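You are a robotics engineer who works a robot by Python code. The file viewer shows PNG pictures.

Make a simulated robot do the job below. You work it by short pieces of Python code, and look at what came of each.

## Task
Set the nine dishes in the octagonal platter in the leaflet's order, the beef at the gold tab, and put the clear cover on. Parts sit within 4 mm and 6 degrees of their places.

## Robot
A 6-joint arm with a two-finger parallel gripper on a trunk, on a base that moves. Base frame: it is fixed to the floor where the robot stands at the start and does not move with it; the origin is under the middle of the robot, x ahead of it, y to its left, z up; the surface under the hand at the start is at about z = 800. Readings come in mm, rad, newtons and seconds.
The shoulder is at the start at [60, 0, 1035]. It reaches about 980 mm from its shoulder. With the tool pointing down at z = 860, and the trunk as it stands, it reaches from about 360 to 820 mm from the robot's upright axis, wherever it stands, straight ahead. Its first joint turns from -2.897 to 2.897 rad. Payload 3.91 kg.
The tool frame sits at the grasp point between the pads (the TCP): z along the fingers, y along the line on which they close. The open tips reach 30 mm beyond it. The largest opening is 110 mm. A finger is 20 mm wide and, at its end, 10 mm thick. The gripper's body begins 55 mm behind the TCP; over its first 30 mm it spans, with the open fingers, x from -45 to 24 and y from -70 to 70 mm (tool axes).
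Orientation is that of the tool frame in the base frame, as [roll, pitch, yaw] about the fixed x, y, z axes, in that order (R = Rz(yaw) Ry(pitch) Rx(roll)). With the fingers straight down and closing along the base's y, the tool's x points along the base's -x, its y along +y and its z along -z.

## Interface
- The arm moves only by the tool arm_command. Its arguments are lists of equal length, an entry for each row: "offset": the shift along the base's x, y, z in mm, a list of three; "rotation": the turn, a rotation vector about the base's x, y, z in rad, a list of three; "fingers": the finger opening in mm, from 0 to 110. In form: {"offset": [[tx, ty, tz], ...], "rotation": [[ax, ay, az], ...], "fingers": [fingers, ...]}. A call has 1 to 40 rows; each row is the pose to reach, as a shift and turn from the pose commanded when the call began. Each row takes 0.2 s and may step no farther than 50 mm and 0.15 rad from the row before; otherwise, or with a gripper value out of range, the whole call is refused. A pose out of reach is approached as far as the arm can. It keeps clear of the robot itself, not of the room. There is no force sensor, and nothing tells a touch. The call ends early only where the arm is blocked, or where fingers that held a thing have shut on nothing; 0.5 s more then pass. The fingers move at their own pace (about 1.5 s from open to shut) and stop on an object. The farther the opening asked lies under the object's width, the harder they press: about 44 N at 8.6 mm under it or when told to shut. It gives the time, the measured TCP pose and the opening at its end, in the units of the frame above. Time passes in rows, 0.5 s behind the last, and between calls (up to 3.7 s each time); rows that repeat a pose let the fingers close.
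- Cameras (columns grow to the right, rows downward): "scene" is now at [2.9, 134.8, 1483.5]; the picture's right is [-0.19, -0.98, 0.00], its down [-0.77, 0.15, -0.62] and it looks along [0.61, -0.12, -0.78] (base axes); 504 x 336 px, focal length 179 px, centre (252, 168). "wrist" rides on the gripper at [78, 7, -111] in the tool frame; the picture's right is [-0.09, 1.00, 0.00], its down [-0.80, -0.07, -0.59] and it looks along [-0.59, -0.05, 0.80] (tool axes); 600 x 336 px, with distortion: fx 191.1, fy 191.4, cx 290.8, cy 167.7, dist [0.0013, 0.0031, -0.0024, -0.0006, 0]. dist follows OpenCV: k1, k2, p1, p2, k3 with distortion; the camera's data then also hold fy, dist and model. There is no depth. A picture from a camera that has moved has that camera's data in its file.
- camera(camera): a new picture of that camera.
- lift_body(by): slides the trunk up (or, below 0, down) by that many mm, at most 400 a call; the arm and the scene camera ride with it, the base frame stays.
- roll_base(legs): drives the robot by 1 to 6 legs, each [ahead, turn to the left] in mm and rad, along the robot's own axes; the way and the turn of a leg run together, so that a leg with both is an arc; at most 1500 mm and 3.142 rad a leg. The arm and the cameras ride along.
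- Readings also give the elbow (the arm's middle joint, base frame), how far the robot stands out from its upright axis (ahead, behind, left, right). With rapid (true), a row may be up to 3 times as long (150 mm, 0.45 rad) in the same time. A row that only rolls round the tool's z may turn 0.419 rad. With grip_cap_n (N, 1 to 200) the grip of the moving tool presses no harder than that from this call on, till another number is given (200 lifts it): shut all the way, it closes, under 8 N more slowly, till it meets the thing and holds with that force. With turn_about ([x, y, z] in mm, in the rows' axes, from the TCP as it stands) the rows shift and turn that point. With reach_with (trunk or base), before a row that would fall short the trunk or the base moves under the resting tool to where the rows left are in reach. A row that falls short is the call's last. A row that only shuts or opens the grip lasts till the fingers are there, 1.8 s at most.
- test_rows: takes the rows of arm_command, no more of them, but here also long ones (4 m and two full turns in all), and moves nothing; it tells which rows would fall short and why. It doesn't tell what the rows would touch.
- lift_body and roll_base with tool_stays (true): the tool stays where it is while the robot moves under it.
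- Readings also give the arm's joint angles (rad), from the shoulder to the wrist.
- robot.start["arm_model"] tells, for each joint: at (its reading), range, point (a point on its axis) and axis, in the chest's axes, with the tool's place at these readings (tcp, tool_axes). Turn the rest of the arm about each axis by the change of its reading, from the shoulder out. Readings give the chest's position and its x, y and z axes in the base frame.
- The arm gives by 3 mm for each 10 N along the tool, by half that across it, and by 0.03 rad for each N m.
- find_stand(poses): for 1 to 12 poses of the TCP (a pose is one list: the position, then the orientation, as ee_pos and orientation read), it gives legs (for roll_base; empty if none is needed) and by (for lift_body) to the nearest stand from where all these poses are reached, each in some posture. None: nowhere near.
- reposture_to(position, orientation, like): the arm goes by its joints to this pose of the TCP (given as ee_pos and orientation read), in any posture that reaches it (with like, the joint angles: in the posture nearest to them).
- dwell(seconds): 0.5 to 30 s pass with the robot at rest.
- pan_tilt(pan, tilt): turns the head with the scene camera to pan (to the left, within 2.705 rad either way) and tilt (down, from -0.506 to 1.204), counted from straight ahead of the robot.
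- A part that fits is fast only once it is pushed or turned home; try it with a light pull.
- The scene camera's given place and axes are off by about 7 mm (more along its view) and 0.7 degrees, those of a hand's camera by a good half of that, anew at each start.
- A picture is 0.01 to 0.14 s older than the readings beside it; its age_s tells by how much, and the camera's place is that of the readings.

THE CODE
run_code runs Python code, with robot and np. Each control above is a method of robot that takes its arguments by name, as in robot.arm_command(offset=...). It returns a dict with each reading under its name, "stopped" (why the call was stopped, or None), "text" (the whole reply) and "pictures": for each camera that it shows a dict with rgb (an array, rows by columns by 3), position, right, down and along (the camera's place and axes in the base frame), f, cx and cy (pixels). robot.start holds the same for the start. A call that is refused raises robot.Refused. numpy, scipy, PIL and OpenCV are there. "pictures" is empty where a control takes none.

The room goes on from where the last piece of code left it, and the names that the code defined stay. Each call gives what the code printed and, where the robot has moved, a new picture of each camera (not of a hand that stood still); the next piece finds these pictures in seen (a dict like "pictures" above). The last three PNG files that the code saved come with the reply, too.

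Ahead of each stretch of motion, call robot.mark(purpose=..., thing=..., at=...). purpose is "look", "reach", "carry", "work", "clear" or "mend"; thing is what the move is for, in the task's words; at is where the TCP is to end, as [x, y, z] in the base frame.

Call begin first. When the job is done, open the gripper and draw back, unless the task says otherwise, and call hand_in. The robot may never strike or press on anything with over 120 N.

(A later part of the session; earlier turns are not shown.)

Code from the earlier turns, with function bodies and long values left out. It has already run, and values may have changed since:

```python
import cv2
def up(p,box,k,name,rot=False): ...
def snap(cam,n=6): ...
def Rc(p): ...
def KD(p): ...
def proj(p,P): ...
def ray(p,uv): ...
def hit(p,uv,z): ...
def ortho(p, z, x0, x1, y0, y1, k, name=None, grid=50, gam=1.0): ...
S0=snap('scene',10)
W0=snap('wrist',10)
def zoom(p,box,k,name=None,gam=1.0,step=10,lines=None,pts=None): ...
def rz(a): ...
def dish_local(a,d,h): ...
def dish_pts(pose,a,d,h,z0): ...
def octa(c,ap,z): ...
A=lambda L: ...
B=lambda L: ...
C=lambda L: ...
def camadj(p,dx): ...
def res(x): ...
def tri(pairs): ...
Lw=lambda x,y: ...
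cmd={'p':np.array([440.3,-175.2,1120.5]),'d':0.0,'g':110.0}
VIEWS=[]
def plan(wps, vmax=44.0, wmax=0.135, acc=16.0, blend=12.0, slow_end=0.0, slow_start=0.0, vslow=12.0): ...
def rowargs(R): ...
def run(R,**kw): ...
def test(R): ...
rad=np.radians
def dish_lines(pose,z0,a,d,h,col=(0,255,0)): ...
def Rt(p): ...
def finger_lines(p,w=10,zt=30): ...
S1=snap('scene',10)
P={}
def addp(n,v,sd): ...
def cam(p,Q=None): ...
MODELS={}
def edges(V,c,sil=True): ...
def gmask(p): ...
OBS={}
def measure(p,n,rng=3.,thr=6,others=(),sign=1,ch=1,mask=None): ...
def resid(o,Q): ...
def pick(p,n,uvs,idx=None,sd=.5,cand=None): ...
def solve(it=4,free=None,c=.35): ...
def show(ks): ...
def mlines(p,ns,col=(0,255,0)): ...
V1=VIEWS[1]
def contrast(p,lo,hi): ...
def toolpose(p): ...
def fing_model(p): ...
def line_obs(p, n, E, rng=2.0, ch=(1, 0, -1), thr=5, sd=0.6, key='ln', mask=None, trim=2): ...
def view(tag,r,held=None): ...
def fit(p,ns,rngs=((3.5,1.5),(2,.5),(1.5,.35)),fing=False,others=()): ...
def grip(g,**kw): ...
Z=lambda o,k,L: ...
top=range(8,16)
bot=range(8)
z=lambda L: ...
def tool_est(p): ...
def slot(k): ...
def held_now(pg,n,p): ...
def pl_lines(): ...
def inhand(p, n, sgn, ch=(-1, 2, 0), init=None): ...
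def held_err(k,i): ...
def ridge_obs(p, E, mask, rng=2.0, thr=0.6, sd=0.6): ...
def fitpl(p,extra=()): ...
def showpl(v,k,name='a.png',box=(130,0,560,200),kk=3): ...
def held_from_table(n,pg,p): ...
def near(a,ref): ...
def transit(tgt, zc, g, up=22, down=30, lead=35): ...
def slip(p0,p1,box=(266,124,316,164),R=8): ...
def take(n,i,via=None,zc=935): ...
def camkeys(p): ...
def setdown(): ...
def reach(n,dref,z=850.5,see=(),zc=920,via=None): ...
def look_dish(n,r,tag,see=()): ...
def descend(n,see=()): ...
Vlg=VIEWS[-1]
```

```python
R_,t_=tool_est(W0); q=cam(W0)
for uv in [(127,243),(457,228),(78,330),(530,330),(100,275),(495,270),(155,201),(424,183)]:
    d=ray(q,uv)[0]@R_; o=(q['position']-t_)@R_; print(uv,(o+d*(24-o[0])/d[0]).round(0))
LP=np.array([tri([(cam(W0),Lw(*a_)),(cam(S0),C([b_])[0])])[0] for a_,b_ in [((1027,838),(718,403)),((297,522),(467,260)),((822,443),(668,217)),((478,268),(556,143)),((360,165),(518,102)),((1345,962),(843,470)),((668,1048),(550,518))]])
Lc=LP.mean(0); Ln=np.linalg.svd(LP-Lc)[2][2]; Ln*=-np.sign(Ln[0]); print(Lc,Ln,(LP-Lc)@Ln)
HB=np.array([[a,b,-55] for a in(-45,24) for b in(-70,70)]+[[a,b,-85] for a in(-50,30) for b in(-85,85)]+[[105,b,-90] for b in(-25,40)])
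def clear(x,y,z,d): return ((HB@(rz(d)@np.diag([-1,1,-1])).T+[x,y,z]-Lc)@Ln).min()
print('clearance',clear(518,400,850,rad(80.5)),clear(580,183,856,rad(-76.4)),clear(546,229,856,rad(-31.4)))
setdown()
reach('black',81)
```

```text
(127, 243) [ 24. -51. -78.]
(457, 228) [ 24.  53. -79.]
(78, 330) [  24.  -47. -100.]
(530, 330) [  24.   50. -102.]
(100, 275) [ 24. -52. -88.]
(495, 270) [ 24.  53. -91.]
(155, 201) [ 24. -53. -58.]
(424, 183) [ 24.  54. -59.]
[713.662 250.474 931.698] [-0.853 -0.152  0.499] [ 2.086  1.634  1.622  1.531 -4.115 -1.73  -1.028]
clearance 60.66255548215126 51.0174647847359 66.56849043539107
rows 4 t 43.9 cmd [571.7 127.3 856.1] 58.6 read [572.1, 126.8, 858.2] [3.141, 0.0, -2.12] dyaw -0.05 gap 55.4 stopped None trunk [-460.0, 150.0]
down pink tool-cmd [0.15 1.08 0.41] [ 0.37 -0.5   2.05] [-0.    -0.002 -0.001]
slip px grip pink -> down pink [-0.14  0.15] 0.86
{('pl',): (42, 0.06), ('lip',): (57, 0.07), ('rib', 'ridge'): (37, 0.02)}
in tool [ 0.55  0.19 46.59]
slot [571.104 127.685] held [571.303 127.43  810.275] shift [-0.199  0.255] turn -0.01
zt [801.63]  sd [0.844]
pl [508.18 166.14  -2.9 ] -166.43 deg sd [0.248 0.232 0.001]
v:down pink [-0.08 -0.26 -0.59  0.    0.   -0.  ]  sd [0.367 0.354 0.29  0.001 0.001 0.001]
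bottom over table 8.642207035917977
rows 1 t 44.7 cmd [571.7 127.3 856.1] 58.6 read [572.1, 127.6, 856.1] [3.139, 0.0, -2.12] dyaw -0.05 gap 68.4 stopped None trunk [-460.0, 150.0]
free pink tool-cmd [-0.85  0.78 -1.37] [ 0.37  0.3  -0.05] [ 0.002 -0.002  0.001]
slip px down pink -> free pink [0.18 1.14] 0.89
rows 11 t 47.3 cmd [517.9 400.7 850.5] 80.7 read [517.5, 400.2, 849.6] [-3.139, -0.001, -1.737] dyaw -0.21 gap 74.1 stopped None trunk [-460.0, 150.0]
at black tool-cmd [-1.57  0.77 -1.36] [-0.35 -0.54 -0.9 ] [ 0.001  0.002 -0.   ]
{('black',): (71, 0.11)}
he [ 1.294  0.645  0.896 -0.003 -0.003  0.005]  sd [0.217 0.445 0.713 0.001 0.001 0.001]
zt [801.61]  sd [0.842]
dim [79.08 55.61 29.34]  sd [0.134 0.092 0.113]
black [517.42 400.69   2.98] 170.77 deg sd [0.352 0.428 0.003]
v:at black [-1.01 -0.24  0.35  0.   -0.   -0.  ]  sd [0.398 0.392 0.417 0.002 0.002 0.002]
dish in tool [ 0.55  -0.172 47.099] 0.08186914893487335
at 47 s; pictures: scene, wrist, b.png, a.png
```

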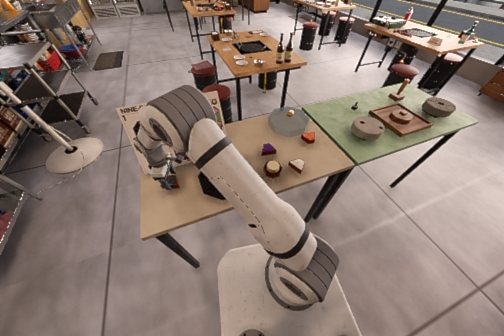

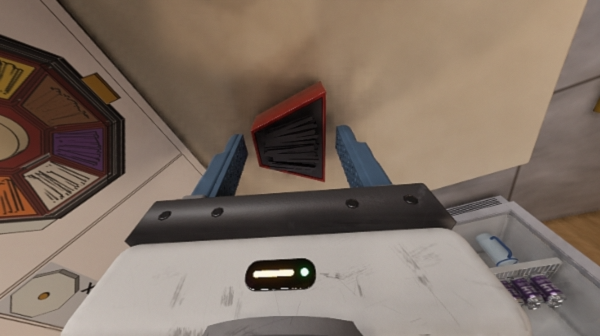

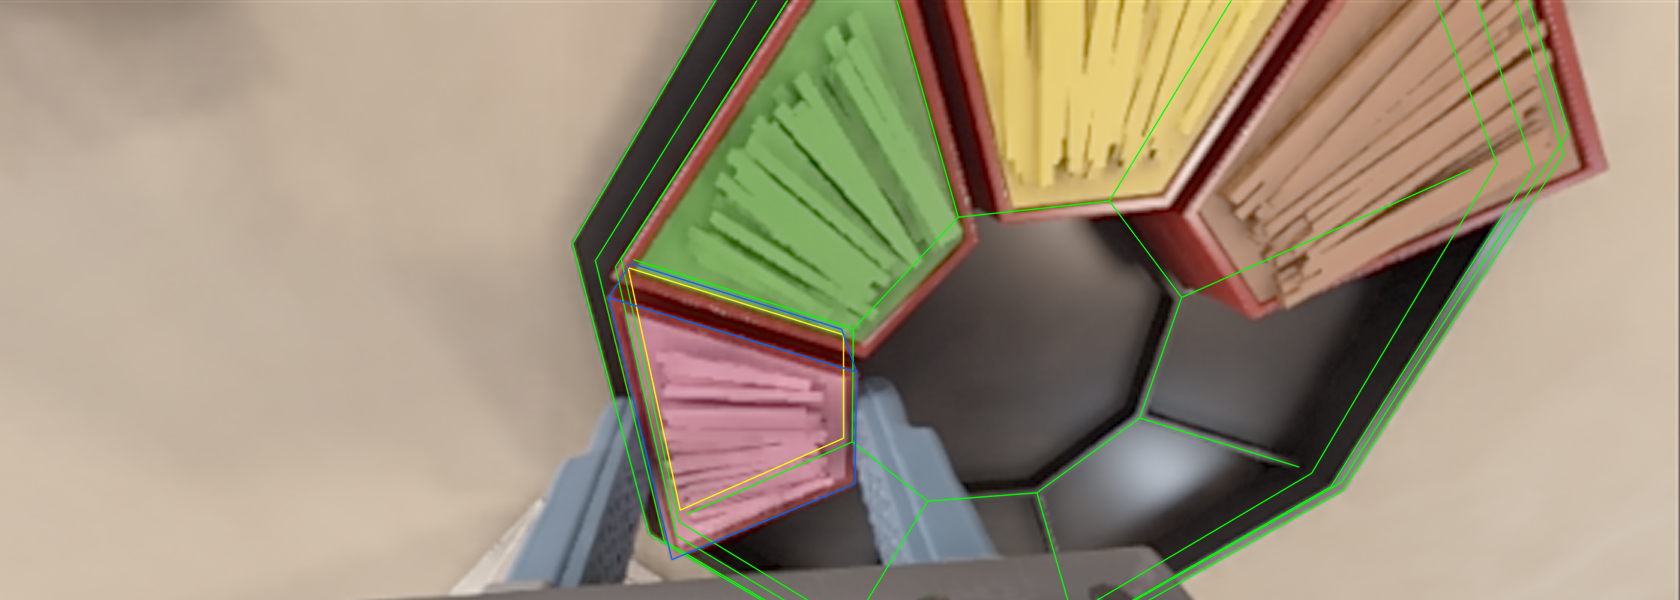

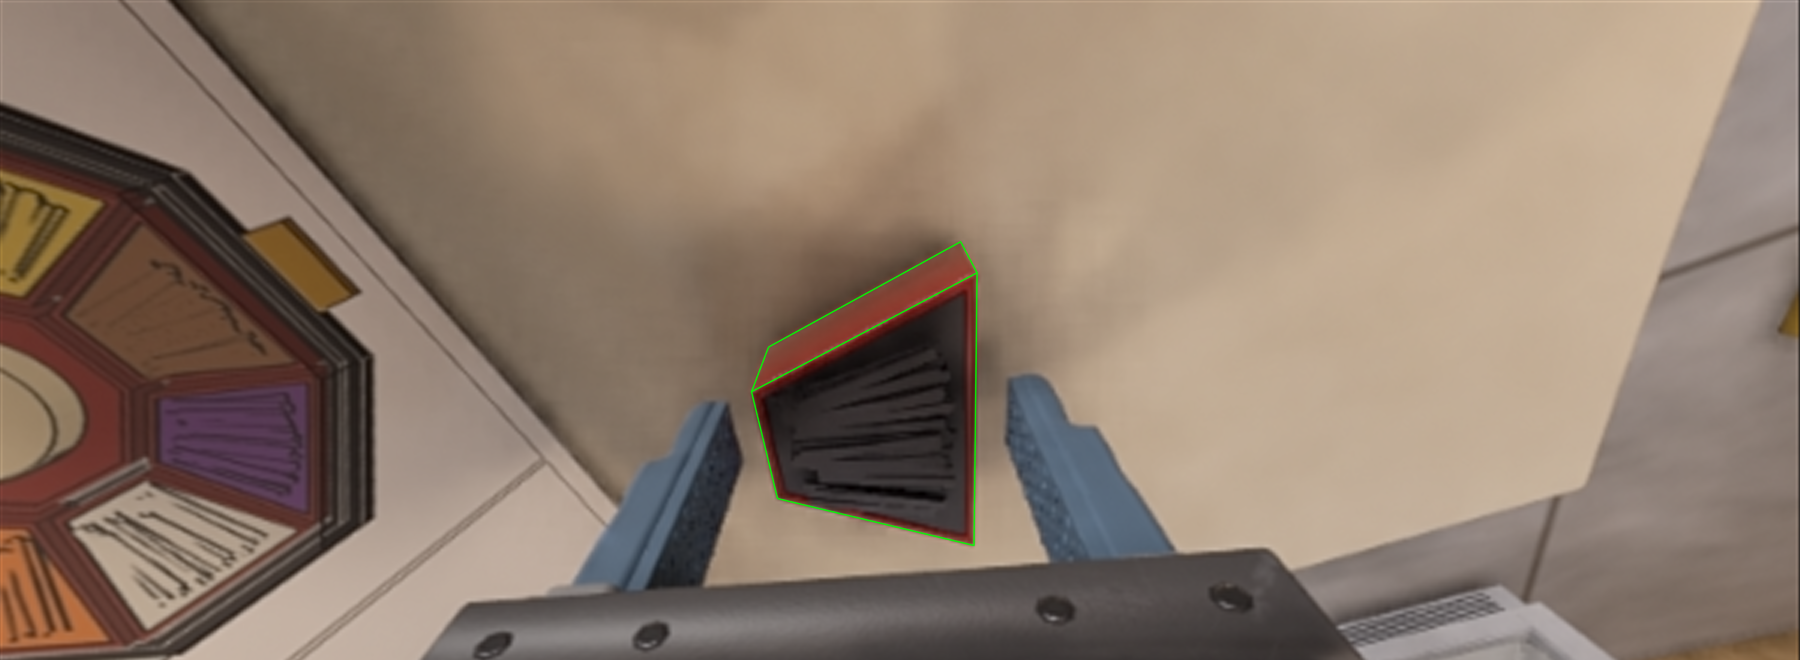

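```python
take('black',4)
```

```text
rows 1 t 48.7 cmd [517.9 400.7 850.5] 80.7 read [517.9, 400.3, 850.1] [-3.139, -0.001, -1.737] dyaw -0.21 gap 55.2 stopped None trunk [-460.0, 150.0]
grip black tool-cmd [-1.09  0.91 -0.83] [ 0.05 -0.44 -0.4 ] [ 0.001  0.002 -0.001]
slip px at black -> grip black [ 0.97 -0.69] 0.81
target [579.825 182.943] 856.7118344042768 -76.39350326860827
rows 26 t 54.4 cmd [579.8 182.9 876.7] -76.4 read [579.1, 182.1, 877.0] [-3.141, -0.001, 1.813] dyaw 0.27 gap 55.2 stopped None trunk [-460.0, 150.0]
lip black tool-cmd [ 0.09  0.64 -1.58] [-0.73 -0.84  0.29] [ 0.001 -0.001  0.004]
slip px grip black -> lip black [ 0.12 -0.  ] 0.89
{('pl',): (79, 0.06), ('rib', 'ridge'): (82, 0.02)}
in tool [ 0.54 -0.21 47.18]
slot [579.764 183.506] held [579.517 184.012 828.255] shift [ 0.246 -0.507] turn -0.26
zt [801.52]  sd [0.838]
pl [508.09 166.17  -2.9 ] -166.40 deg sd [0.217 0.211 0.001]
v:lip black [-0.32  0.29 -0.18  0.    0.   -0.  ]  sd [0.387 0.36  0.327 0.002 0.001 0.001]
at 54 s; pictures: scene, wrist, a.png
```

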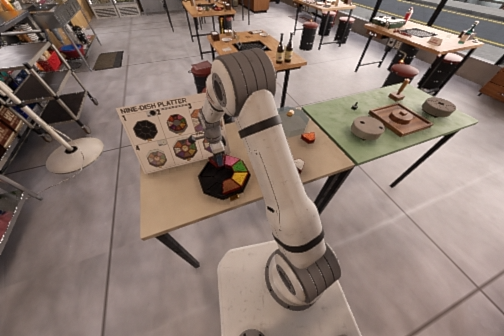

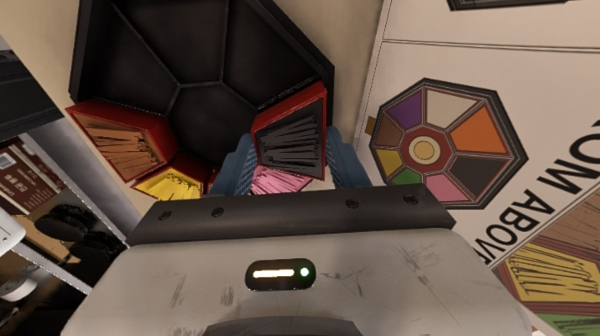

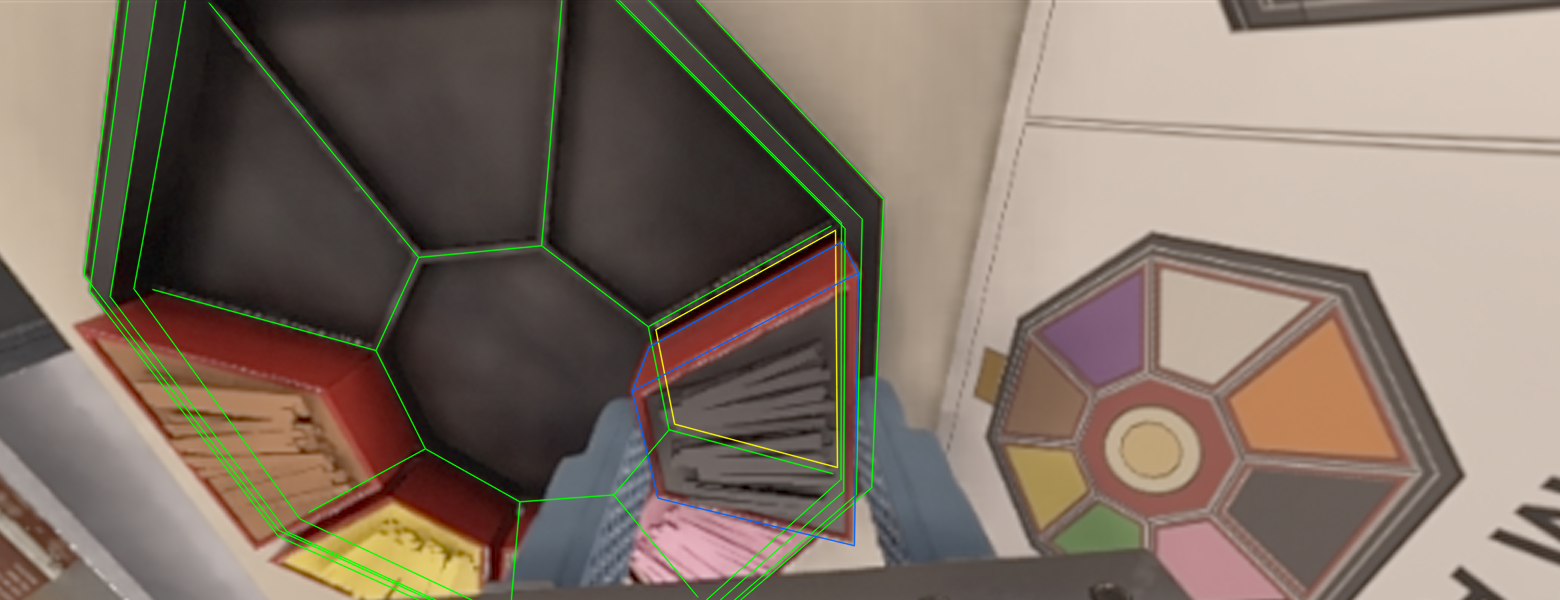

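```python
VT={p['tag']:p for p in VIEWS}
print(hit(cam(V1),[(483.7,117),(568.3,108.3),(411.7,166)],801.5)); print(hit(cam(W0),[(283,177.5),(253,183)],801.5))
addp('cov',[828,-255,rad(10)],[30,30,.5]); addp('covd',[111,45],[10,20])
MODELS['cov']=(['cov','covd','zt'],lambda Q:np.r_[octa(Q['cov'],Q['covd'][0],Q['zt'][0]),octa(Q['cov'],Q['covd'][0],Q['zt'][0]+Q['covd'][1])])
b3=hit(cam(V1),[(483.7,117),(568.3,108.3),(411.7,166)],801.5)[:,:2]; m=(b3[1]+b3[2])/2-b3[0]; e=b3[1]-b3[2]; nn=np.array([e[1],-e[0]])/np.linalg.norm(e); nn*=np.sign(nn@m)
P['cov']=np.r_[b3[0]+120*nn,np.arctan2(nn[1],nn[0])+np.pi/8]; print(P['cov'])
pick(V1,'cov',[(483.7,117),(568.3,108.3),(411.7,166)],cand=bot,sd=1); pick(V1,'cov',[(517,135.5),(430,186.7)],cand=top,sd=1)
pick(VT['at beef'],'cov',[(535,138.7)],cand=bot,sd=1); pick(VT['at yellow'],'cov',[(110,167.3),(14,192.3)],cand=top,sd=1); pick(W0,'cov',[(283,177.5),(253,183)],cand=bot,sd=1)
pick(S1,'cov',Z((240,95),10,[(490,415),(345,382)]),cand=bot,sd=1); pick(S1,'cov',Z((240,95),10,[(275,225),(335,135),(480,108),(685,243)]),cand=top,sd=1)
solve(6,free=['cov','covd']); show(['cov','covd']); print([(k[0],resid(o,P).round(1)) for k,o in OBS.items() if k[1]=='cov'])
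zoom(cam(V1),(380,90,600,270),5,'a.png',1,lines=mlines(V1,['cov'])); zoom(cam(VT['at yellow']),(0,120,220,300),5,'b.png',1,lines=mlines(VT['at yellow'],['cov']))
from scipy.spatial import ConvexHull
poly=octa(P['cov'],P['covd'][0],0)[:,:2].astype(np.float32); o=P['orange']; print(poly,o)
for g in(68,74):
  for th in(10,20):
    q=np.array([[g/2+1+th,b,0] for b in(-10,10)])@rz(o[2]).T+np.r_[o[:2],0]; print(g,th,[round(-cv2.pointPolygonTest(poly,tuple(map(float,a[:2])),True),1) for a in q])
print('dish',[round(-cv2.pointPolygonTest(poly,tuple(map(float,a[:2])),True),1) for a in MODELS['orange'][1](P)[:4]])
```

```text
[[ 714.132 -221.042  801.5  ]
 [ 768.052 -148.479  801.5  ]
 [ 727.842 -312.791  801.5  ]]
[[ 715.54  -221.96   801.5  ]
 [ 728.268 -313.658  801.5  ]]
[ 830.693 -249.567    0.153]
cov [ 830.21 -250.81    0.15] 8.68 deg sd [1.102 0.585 0.006]
covd [110.57  45.2 ]  sd [0.596 0.771]
[('pre beef', array([-1.2,  0.6,  0.1,  0.1,  0. , -0. ])), ('pre beef', array([ 2. , -0.7,  0.3,  0.8])), ('at beef', array([0.5, 0.3])), ('at yellow', array([-0.9, -0.3,  2.1, -0.7])), ('start', array([-0.2, -0.4,  0.3, -0.1])), ('S1', array([-0.1,  0.6, -0.7, -0.6])), ('S1', array([ 0.7, -0.5,  0.3,  0.5, -1. ,  0.3,  0.5, -1.1]))]
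[[ 932.598 -188.843]
 [ 858.793 -134.595]
 [ 768.247 -148.424]
 [ 713.999 -222.228]
 [ 727.828 -312.775]
 [ 801.632 -367.022]
 [ 892.179 -353.194]
 [ 946.426 -279.389]] [ 671.504 -321.587    0.069]
68 10 [19.0, 11.3]
68 20 [12.6, 1.4]
74 10 [17.1, 8.3]
74 20 [10.6, -1.6]
dish [52.7, 26.0, 83.4, 87.3]
at 54 s; pictures: a.png, b.png
```

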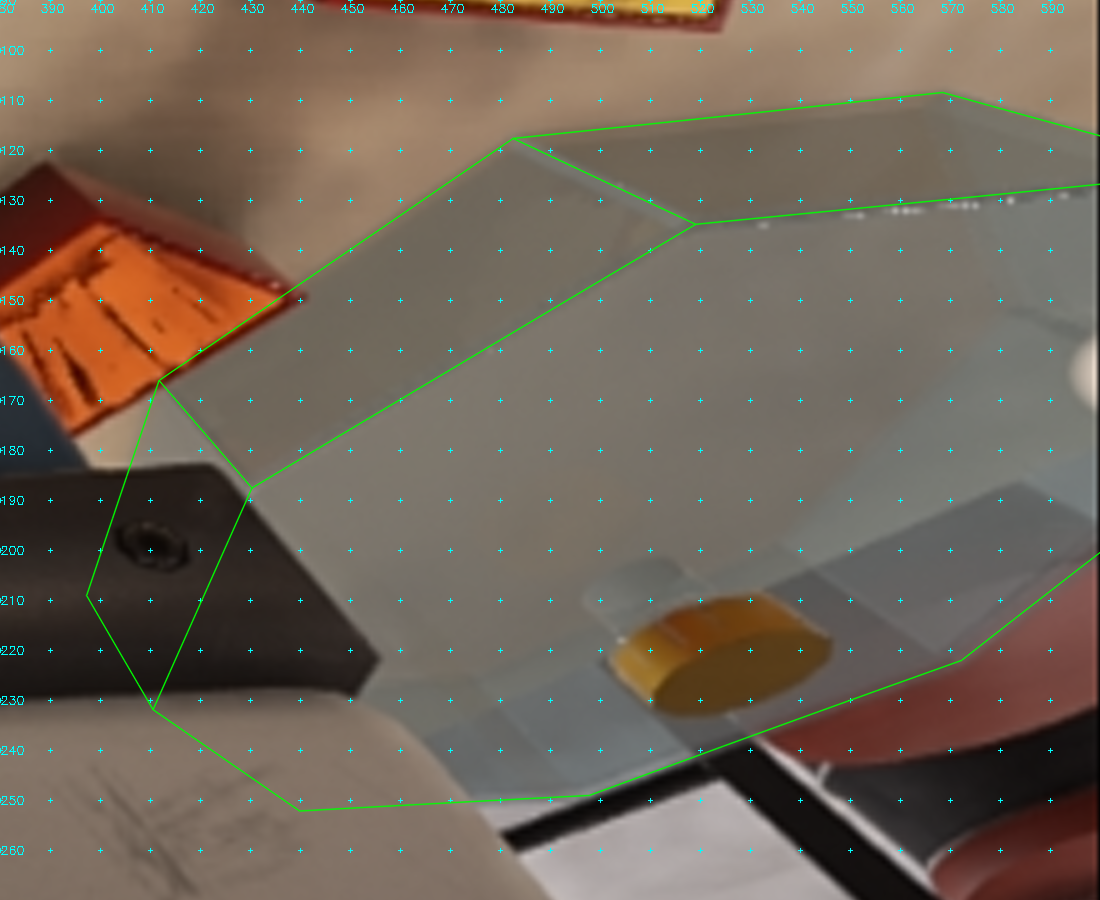

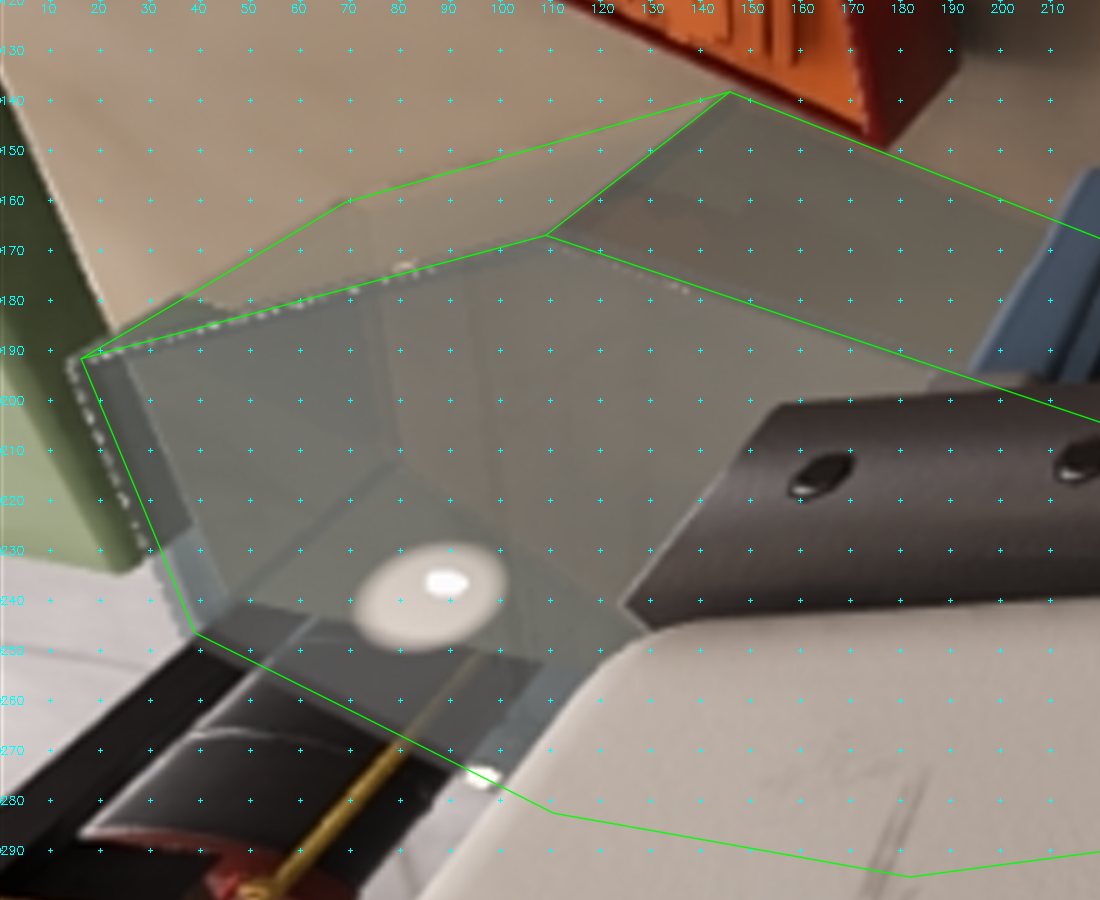

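```python
R_,t_=tool_est(V1); q=cam(V1)
for uv in Z((190,65),7,[(1135,425),(1195,530),(1255,540),(1450,825),(283,490),(210,612),(145,635),(0,850)]):
    d=ray(q,uv)[0]@R_; o=(q['position']-t_)@R_; print(np.round(uv,1),[(o+d*(xx-o[0])/d[0]).round(1) for xx in(10,7,4)])
```

```text
[352.1 125.7] [array([10. , 49.6, 25.2]), array([ 7. , 51.5, 31.5]), array([ 4. , 53.3, 37.7])]
[360.7 140.7] [array([10. , 49.2,  1.2]), array([ 7. , 51.1,  6.4]), array([ 4. , 52.9, 11.5])]
[369.3 142.1] [array([10. , 54. , -1.6]), array([ 7. , 56.1,  3.4]), array([ 4. , 58.2,  8.5])]
[397.1 182.9] [array([ 10. ,  54.3, -42.6]), array([  7. ,  56.3, -39.4]), array([  4. ,  58.4, -36.2])]
[230.4 135. ] [array([ 10. , -47.8,  27.6]), array([  7. , -50.3,  34. ]), array([  4. , -52.8,  40.3])]
[220.  152.4] [array([ 10. , -48.4,   1. ]), array([  7. , -51. ,   6.2]), array([  4. , -53.5,  11.3])]
[210.7 155.7] [array([ 10. , -53.9,  -2.4]), array([  7. , -56.7,   2.6]), array([  4. , -59.5,   7.6])]
[190.  186.4] [array([ 10. , -55. , -33.8]), array([  7. , -57.9, -30.2]), array([  4. , -60.7, -26.6])]
at 54 s; pictures: none, as the robot has not moved
```

```python
setdown()
y=P['orange']; robot.mark(purpose='reach',thing='orange dish',at=[float(y[0]),float(y[1]),850])
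r=run(plan(transit((y[0]-.7,y[1],890,near(y[2]-np.pi/2,rad(-86))),922,65,up=32,down=10),slow_end=8,vslow=16))
look_dish('orange',r,'pre orange',['purple','white'])
v=VIEWS[-1]; zoom(cam(v),(0,0,600,220),3,'a.png',.8,step=0,lines=mlines(v,['orange','cov','white','purple']))
```

```text
rows 4 t 55.5 cmd [580.1 182.4 857. ] -76.7 read [581.3, 183.8, 858.9] [3.14, -0.001, 1.804] dyaw 0.02 gap 55.2 stopped None trunk [-460.0, 150.0]
down black tool-cmd [-0.48  0.27 -0.83] [1.23 1.36 1.92] [ 0.002 -0.001  0.002]
slip px grip black -> down black [ 0.02 -0.01] 0.89
{('pl',): (80, 0.09), ('rib', 'ridge'): (90, 0.02)}
in tool [ 0.57 -0.18 47.11]
slot [579.676 183.462] held [579.852 183.984 809.993] shift [-0.176 -0.522] turn 0.21
zt [801.55]  sd [0.834]
pl [508.   166.12  -2.9 ] -166.40 deg sd [0.205 0.203 0.001]
v:down black [ 0.5   0.24 -1.07  0.   -0.    0.  ]  sd [0.35  0.345 0.304 0.001 0.001 0.001]
bottom over table 8.44134192344984
rows 1 t 56.4 cmd [580.1 182.4 857. ] -76.7 read [580.4, 182.5, 857.0] [3.14, -0.001, 1.804] dyaw 0.02 gap 68.4 stopped None trunk [-460.0, 150.0]
free black tool-cmd [ 0.24  1.52 -1.44] [0.33 0.06 0.02] [ 0.001 -0.001 -0.001]
slip px down black -> free black [-0.17  1.01] 0.94
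rows 16 t 60.0 cmd [ 670.8 -321.6  890. ] -86.1 read [670.7, -322.7, 888.8] [-3.139, -0.003, 1.636] dyaw -0.19 gap 65.4 stopped None trunk [-460.0, 150.0]
pre orange tool-cmd [ 0.03  0.62 -1.71] [-0.09 -1.11 -1.2 ] [ 0.002  0.001 -0.002]
{('orange',): (66, 0.12)}
he [ 1.294  0.713  0.896 -0.002 -0.003  0.005]  sd [0.199 0.435 0.684 0.001 0.001 0.001]
zt [801.54]  sd [0.806]
dim [79.11 55.65 29.33]  sd [0.129 0.088 0.113]
orange [ 671.53 -321.46    0.07] 3.87 deg sd [0.341 0.258 0.002]
purple [633.82 -72.99   3.14] 180.07 deg sd [0.322 0.328 0.003]
white [ 504.12 -194.77    2.14] 122.40 deg sd [0.395 0.31  0.009]
v:pre orange [-0.08  0.49  0.31 -0.    0.   -0.  ]  sd [0.422 0.378 0.483 0.002 0.002 0.002]
dish in tool [ 0.068  0.841 86.855] -0.06307168361927798
at 60 s; pictures: scene, wrist, b.png, a.png
```

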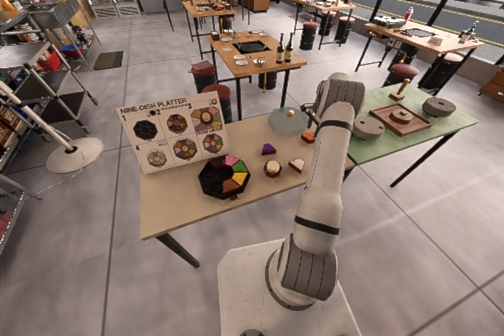

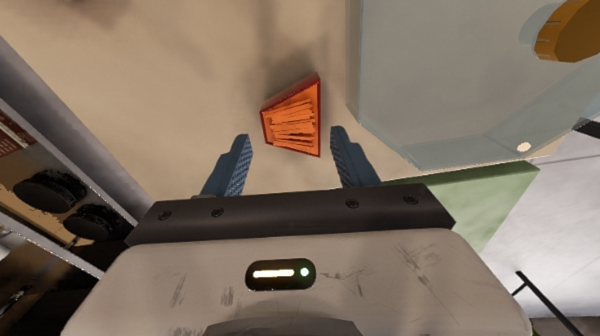

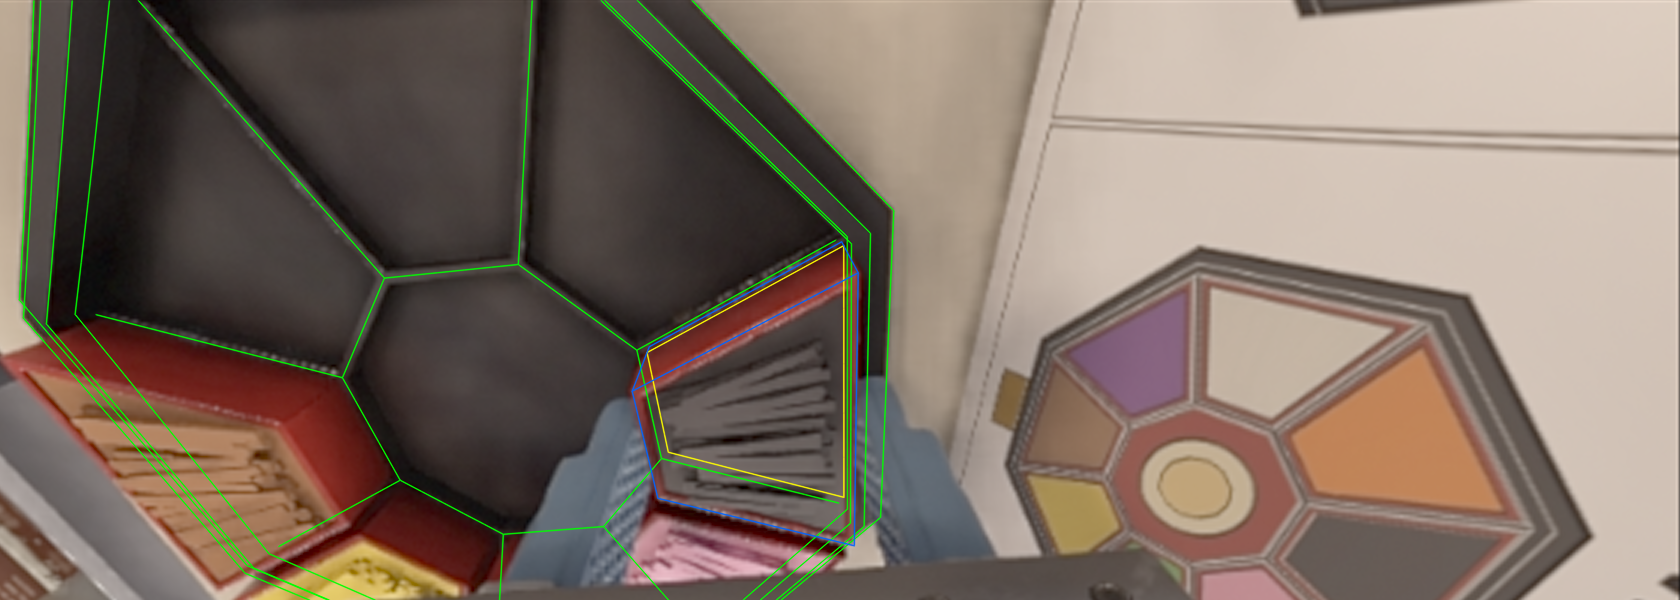

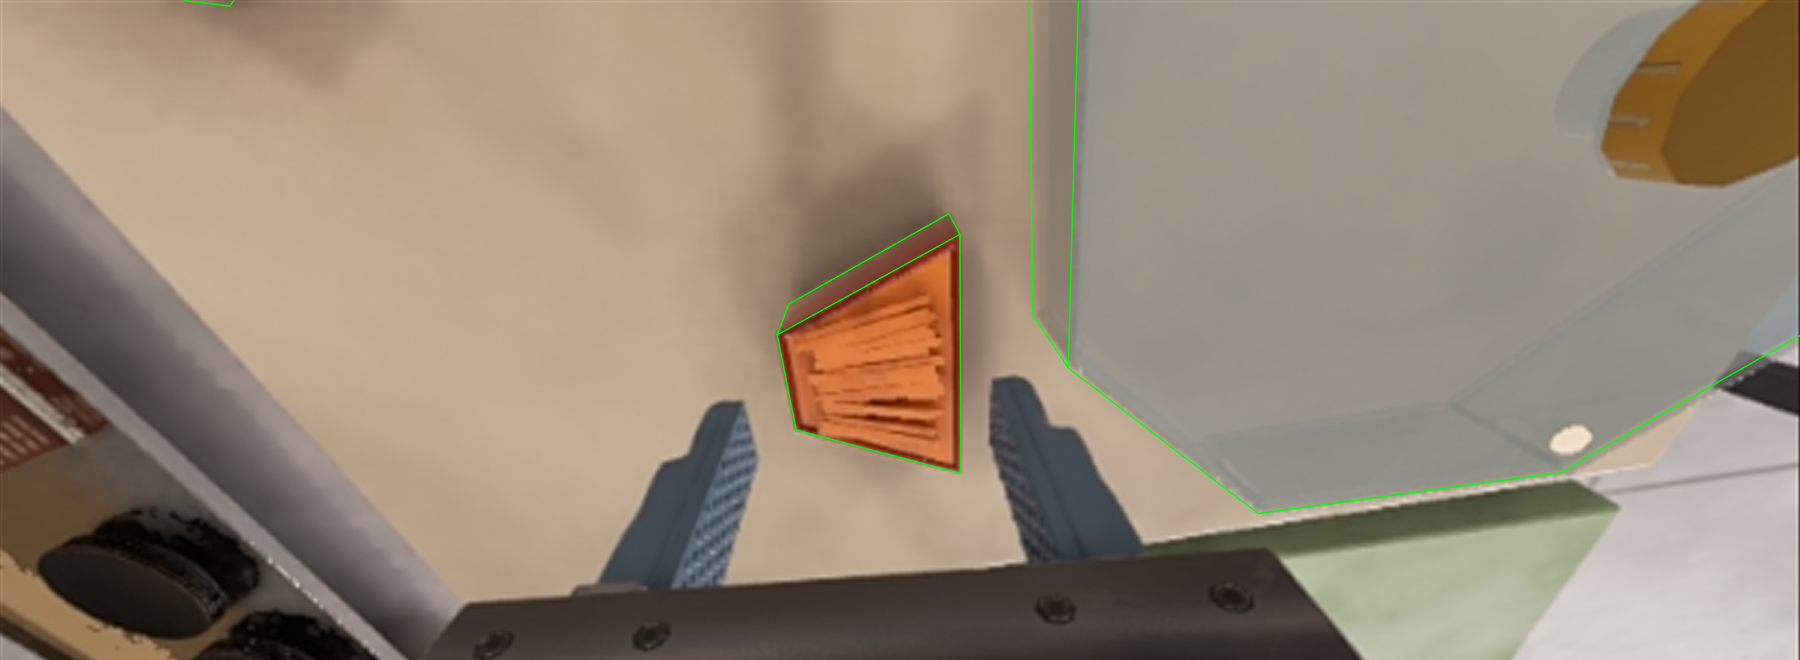

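```python
y=P['orange']; r=run(plan([(y[0]-.5,y[1],851.2,cmd['d'],65)],acc=10)); look_dish('orange',r,'at orange')
take('orange',5)
```

```text
rows 4 t 61.3 cmd [ 671.  -321.5  851.2] -86.1 read [670.7, -321.4, 850.3] [-3.141, -0.003, 1.636] dyaw -0.19 gap 65.4 stopped None trunk [-460.0, 150.0]
at orange tool-cmd [-0.77  2.24 -1.31] [-0.33  0.06 -0.9 ] [ 0.    -0.001 -0.001]
{('orange',): (46, 0.14)}
he [ 1.284  0.78   0.894 -0.002 -0.003  0.005]  sd [0.195 0.43  0.674 0.001 0.001 0.001]
zt [801.57]  sd [0.79]
dim [79.12 55.66 29.33]  sd [0.127 0.086 0.113]
orange [ 671.52 -321.33    0.07] 3.81 deg sd [0.31  0.249 0.002]
v:at orange [ 0.06  0.69  0.2  -0.    0.   -0.  ]  sd [0.382 0.348 0.454 0.002 0.002 0.002]
dish in tool [-1.376  1.048 48.646] -0.11494471428026878
rows 1 t 62.3 cmd [ 671.  -321.5  851.2] -86.1 read [671.2, -321.4, 850.4] [-3.139, -0.003, 1.636] dyaw -0.19 gap 55.2 stopped None trunk [-460.0, 150.0]
grip orange tool-cmd [ 0.01  0.53 -1.87] [ 0.17  0.06 -0.8 ] [ 0.001  0.002 -0.002]
slip px at orange -> grip orange [-1.14  0.13] 0.94
target [545.241 229.766] 858.2115099444525 -31.382007088020124
rows 19 t 66.6 cmd [545.2 229.8 878.2] -31.4 read [545.1, 229.5, 877.7] [3.141, 0.003, 2.595] dyaw 0.06 gap 55.2 stopped None trunk [-460.0, 150.0]
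lip orange tool-cmd [-1.13  1.02 -1.08] [-0.14 -0.27 -0.51] [-0.003 -0.005  0.002]
slip px grip orange -> lip orange [ 0.12 -0.01] 0.96
{('pl',): (42, 0.04), ('rib', 'ridge'): (40, 0.27)}
in tool [-1.37  1.05 48.64]
slot [546.416 229.052] held [545.457 229.935 828.452] shift [ 0.959 -0.883] turn -0.1
zt [801.57]  sd [0.789]
pl [508.02 166.1   -2.9 ] -166.38 deg sd [0.2   0.194 0.001]
v:lip orange [-0.01 -0.05  0.01  0.   -0.    0.  ]  sd [0.372 0.392 0.398 0.002 0.002 0.002]
at 67 s; pictures: scene, wrist, a.png
```

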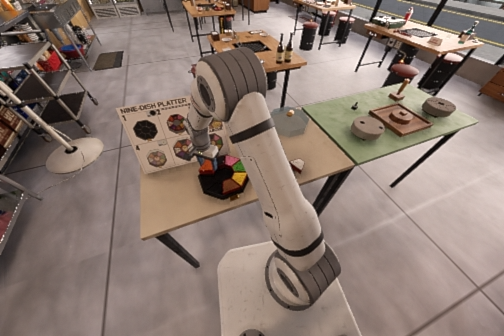

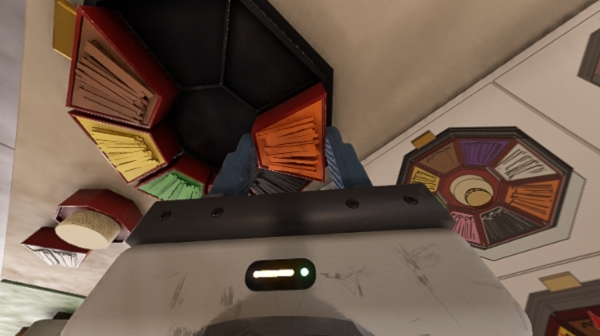

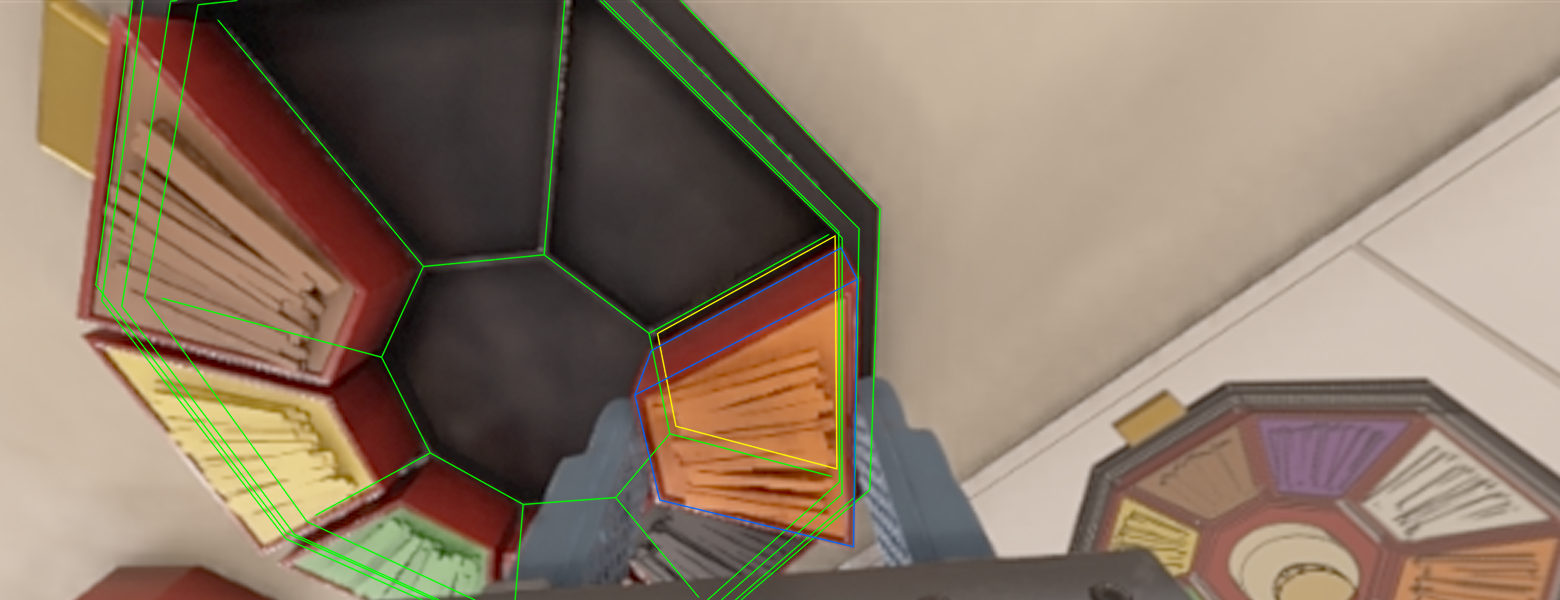

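```python
setdown()
reach('white',32,z=851,zc=925)
```

```text
rows 4 t 67.8 cmd [546.2 228.9 858.3] -31.4 read [547.0, 228.5, 857.3] [3.141, 0.001, 2.596] dyaw 0.12 gap 55.2 stopped None trunk [-460.0, 150.0]
down orange tool-cmd [-0.9  -0.31 -0.13] [ 0.8  -0.38 -1.03] [-0.001 -0.003  0.003]
slip px grip orange -> down orange [ 0.11 -0.01] 0.96
{('pl',): (55, 0.05), ('rib', 'ridge'): (45, 0.45)}
in tool [-1.39  1.07 48.64]
slot [546.385 228.979] held [546.738 228.853 809.096] shift [-0.353  0.126] turn -0.13
zt [801.58]  sd [0.788]
pl [507.99 166.02  -2.9 ] -166.38 deg sd [0.196 0.188 0.001]
v:down orange [ 0.78 -0.58  0.09  0.    0.    0.  ]  sd [0.344 0.345 0.346 0.002 0.002 0.002]
bottom over table 7.519718413223131
rows 1 t 68.6 cmd [546.2 228.9 858.3] -31.4 read [547.4, 228.5, 857.0] [3.141, 0.001, 2.596] dyaw 0.12 gap 68.3 stopped None trunk [-460.0, 150.0]
free orange tool-cmd [-0.58 -0.32 -0.47] [ 1.2  -0.38 -1.33] [-0.001 -0.002  0.003]
slip px down orange -> free orange [-0.01  0.08] 0.96
rows 15 t 72.1 cmd [ 504.2 -194.7  851. ] 32.4 read [504.0, -194.7, 851.1] [3.141, -0.003, -2.573] dyaw 0.19 gap 73.8 stopped None trunk [-460.0, 150.0]
at white tool-cmd [-0.86  1.14 -1.21] [-0.16 -0.    0.1 ] [-0.     0.003  0.005]
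{('white',): (62, 0.12)}
he [ 1.205  1.001  0.538 -0.002 -0.003  0.006]  sd [0.191 0.425 0.662 0.001 0.001 0.001]
zt [802.03]  sd [0.78]
dim [79.13 55.67 29.33]  sd [0.125 0.085 0.112]
white [ 503.42 -194.23    2.12] 121.40 deg sd [0.313 0.283 0.004]
v:at white [-1.78 -0.21  0.26  0.   -0.   -0.  ]  sd [0.38  0.351 0.39  0.002 0.002 0.002]
dish in tool [-0.061  1.378 47.421] -0.9810186982408023
at 72 s; pictures: scene, wrist, b.png, a.png
```

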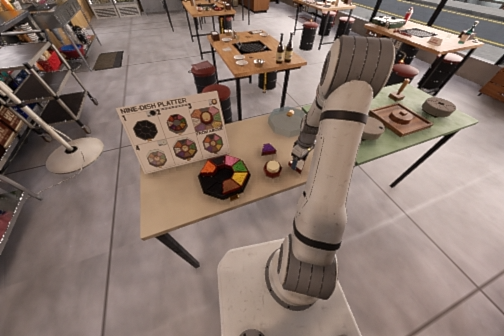

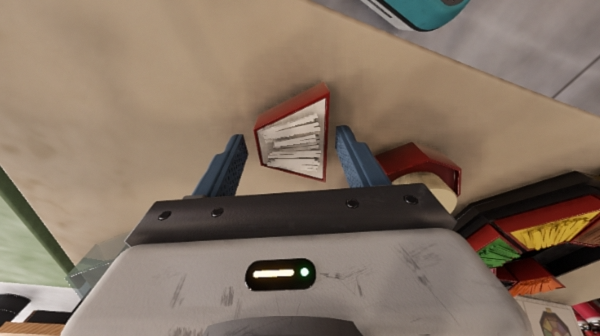

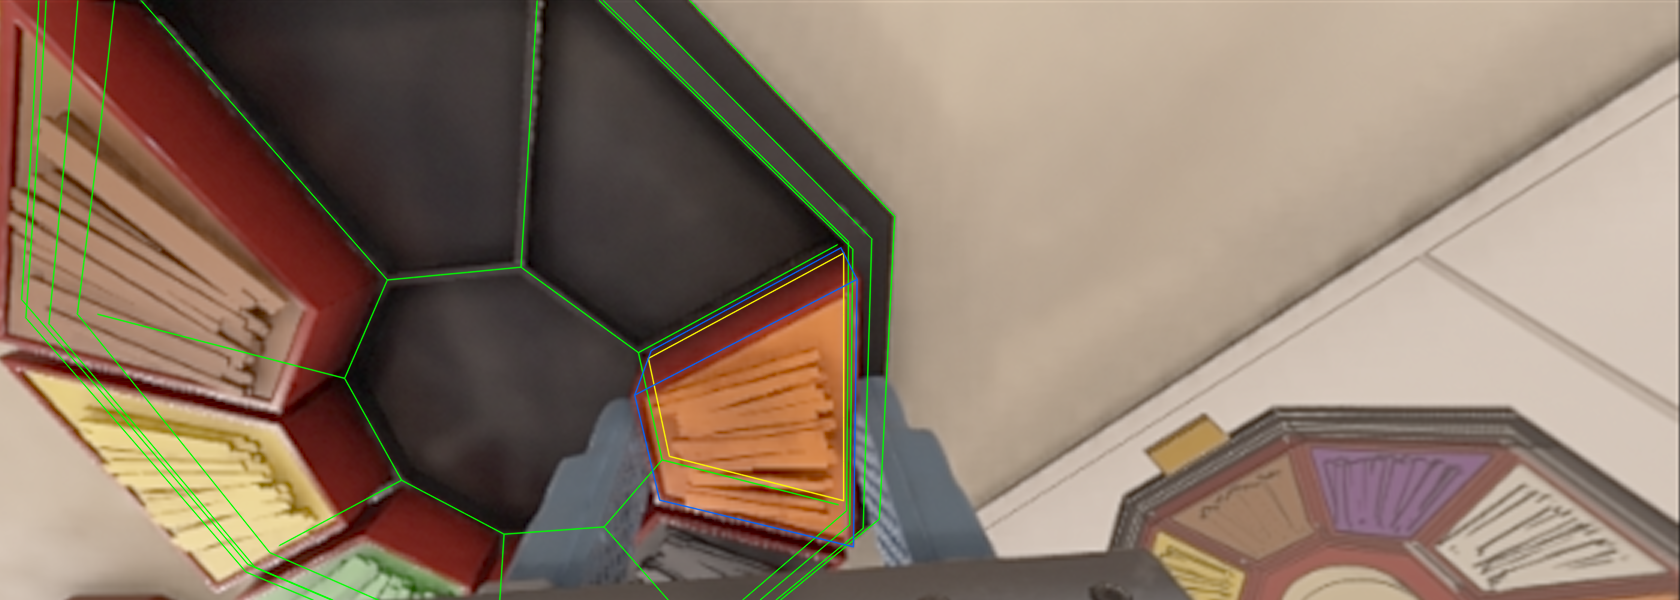

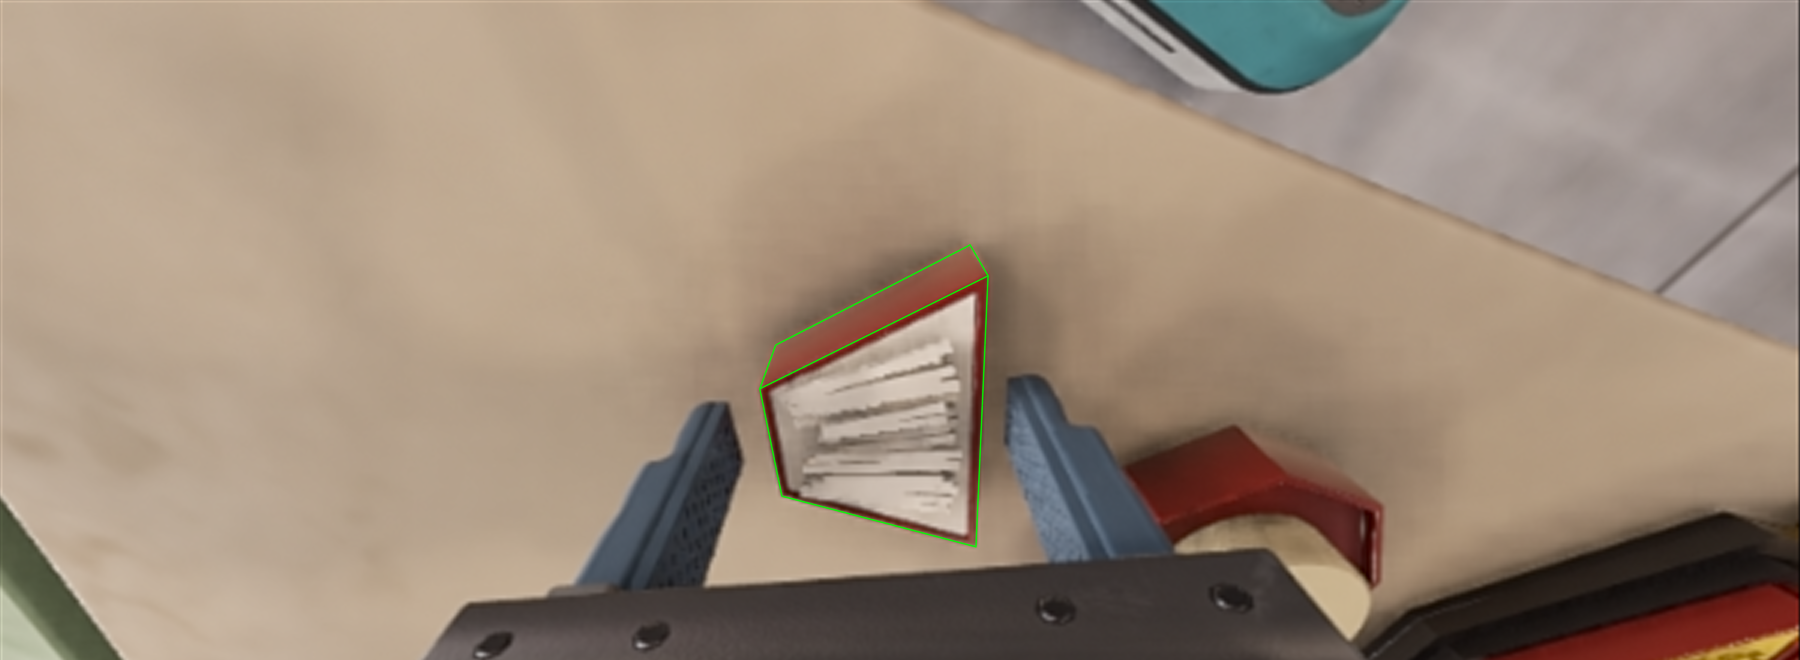

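```python
OBS.pop(('at yellow','white'),None); OBS.pop(('start','ctr'),None); solve(3); show(['he','zt','white','v:at white'])
take('white',6)
```

```text
he [ 1.191  0.898  0.73  -0.003 -0.002  0.005]  sd [0.194 0.427 0.667 0.001 0.001 0.001]
zt [801.94]  sd [0.781]
white [ 503.62 -193.62    2.12] 121.33 deg sd [0.396 0.358 0.004]
v:at white [-1.4   0.07  0.42 -0.   -0.   -0.  ]  sd [0.413 0.381 0.402 0.002 0.002 0.002]
rows 1 t 73.4 cmd [ 504.2 -194.7  851. ] 32.4 read [504.0, -194.6, 851.2] [3.141, -0.003, -2.573] dyaw 0.19 gap 55.3 stopped None trunk [-460.0, 150.0]
grip white tool-cmd [-0.93  1.32 -1.15] [-0.16  0.1   0.2 ] [-0.     0.004  0.005]
slip px at white -> grip white [-1.23  0.04] 0.88
target [490.432 237.633] 857.5122128150249 13.629857967595862
rows 16 t 77.1 cmd [490.4 237.6 877.5] 13.6 read [490.2, 236.2, 875.8] [3.142, 0.002, -2.904] dyaw -0.02 gap 55.0 stopped None trunk [-460.0, 150.0]
lip white tool-cmd [-0.5   0.65 -0.4 ] [-0.23 -1.43 -1.71] [ 0.004 -0.002  0.001]
slip px grip white -> lip white [0.36 0.08] 0.85
{('pl',): (53, 0.04), ('rib', 'ridge'): (6, 0.69)}
in tool [-0.11  1.36 47.53]
slot [490.584 237.726] held [490.026 237.655 829.282] shift [0.558 0.071] turn -0.01
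zt [802.]  sd [0.78]
pl [507.96 166.06  -2.9 ] -166.37 deg sd [0.194 0.184 0.001]
v:lip white [-0.63 -0.32  0.11  0.   -0.   -0.  ]  sd [0.367 0.42  0.57  0.002 0.002 0.002]
at 77 s; pictures: scene, wrist, a.png
```

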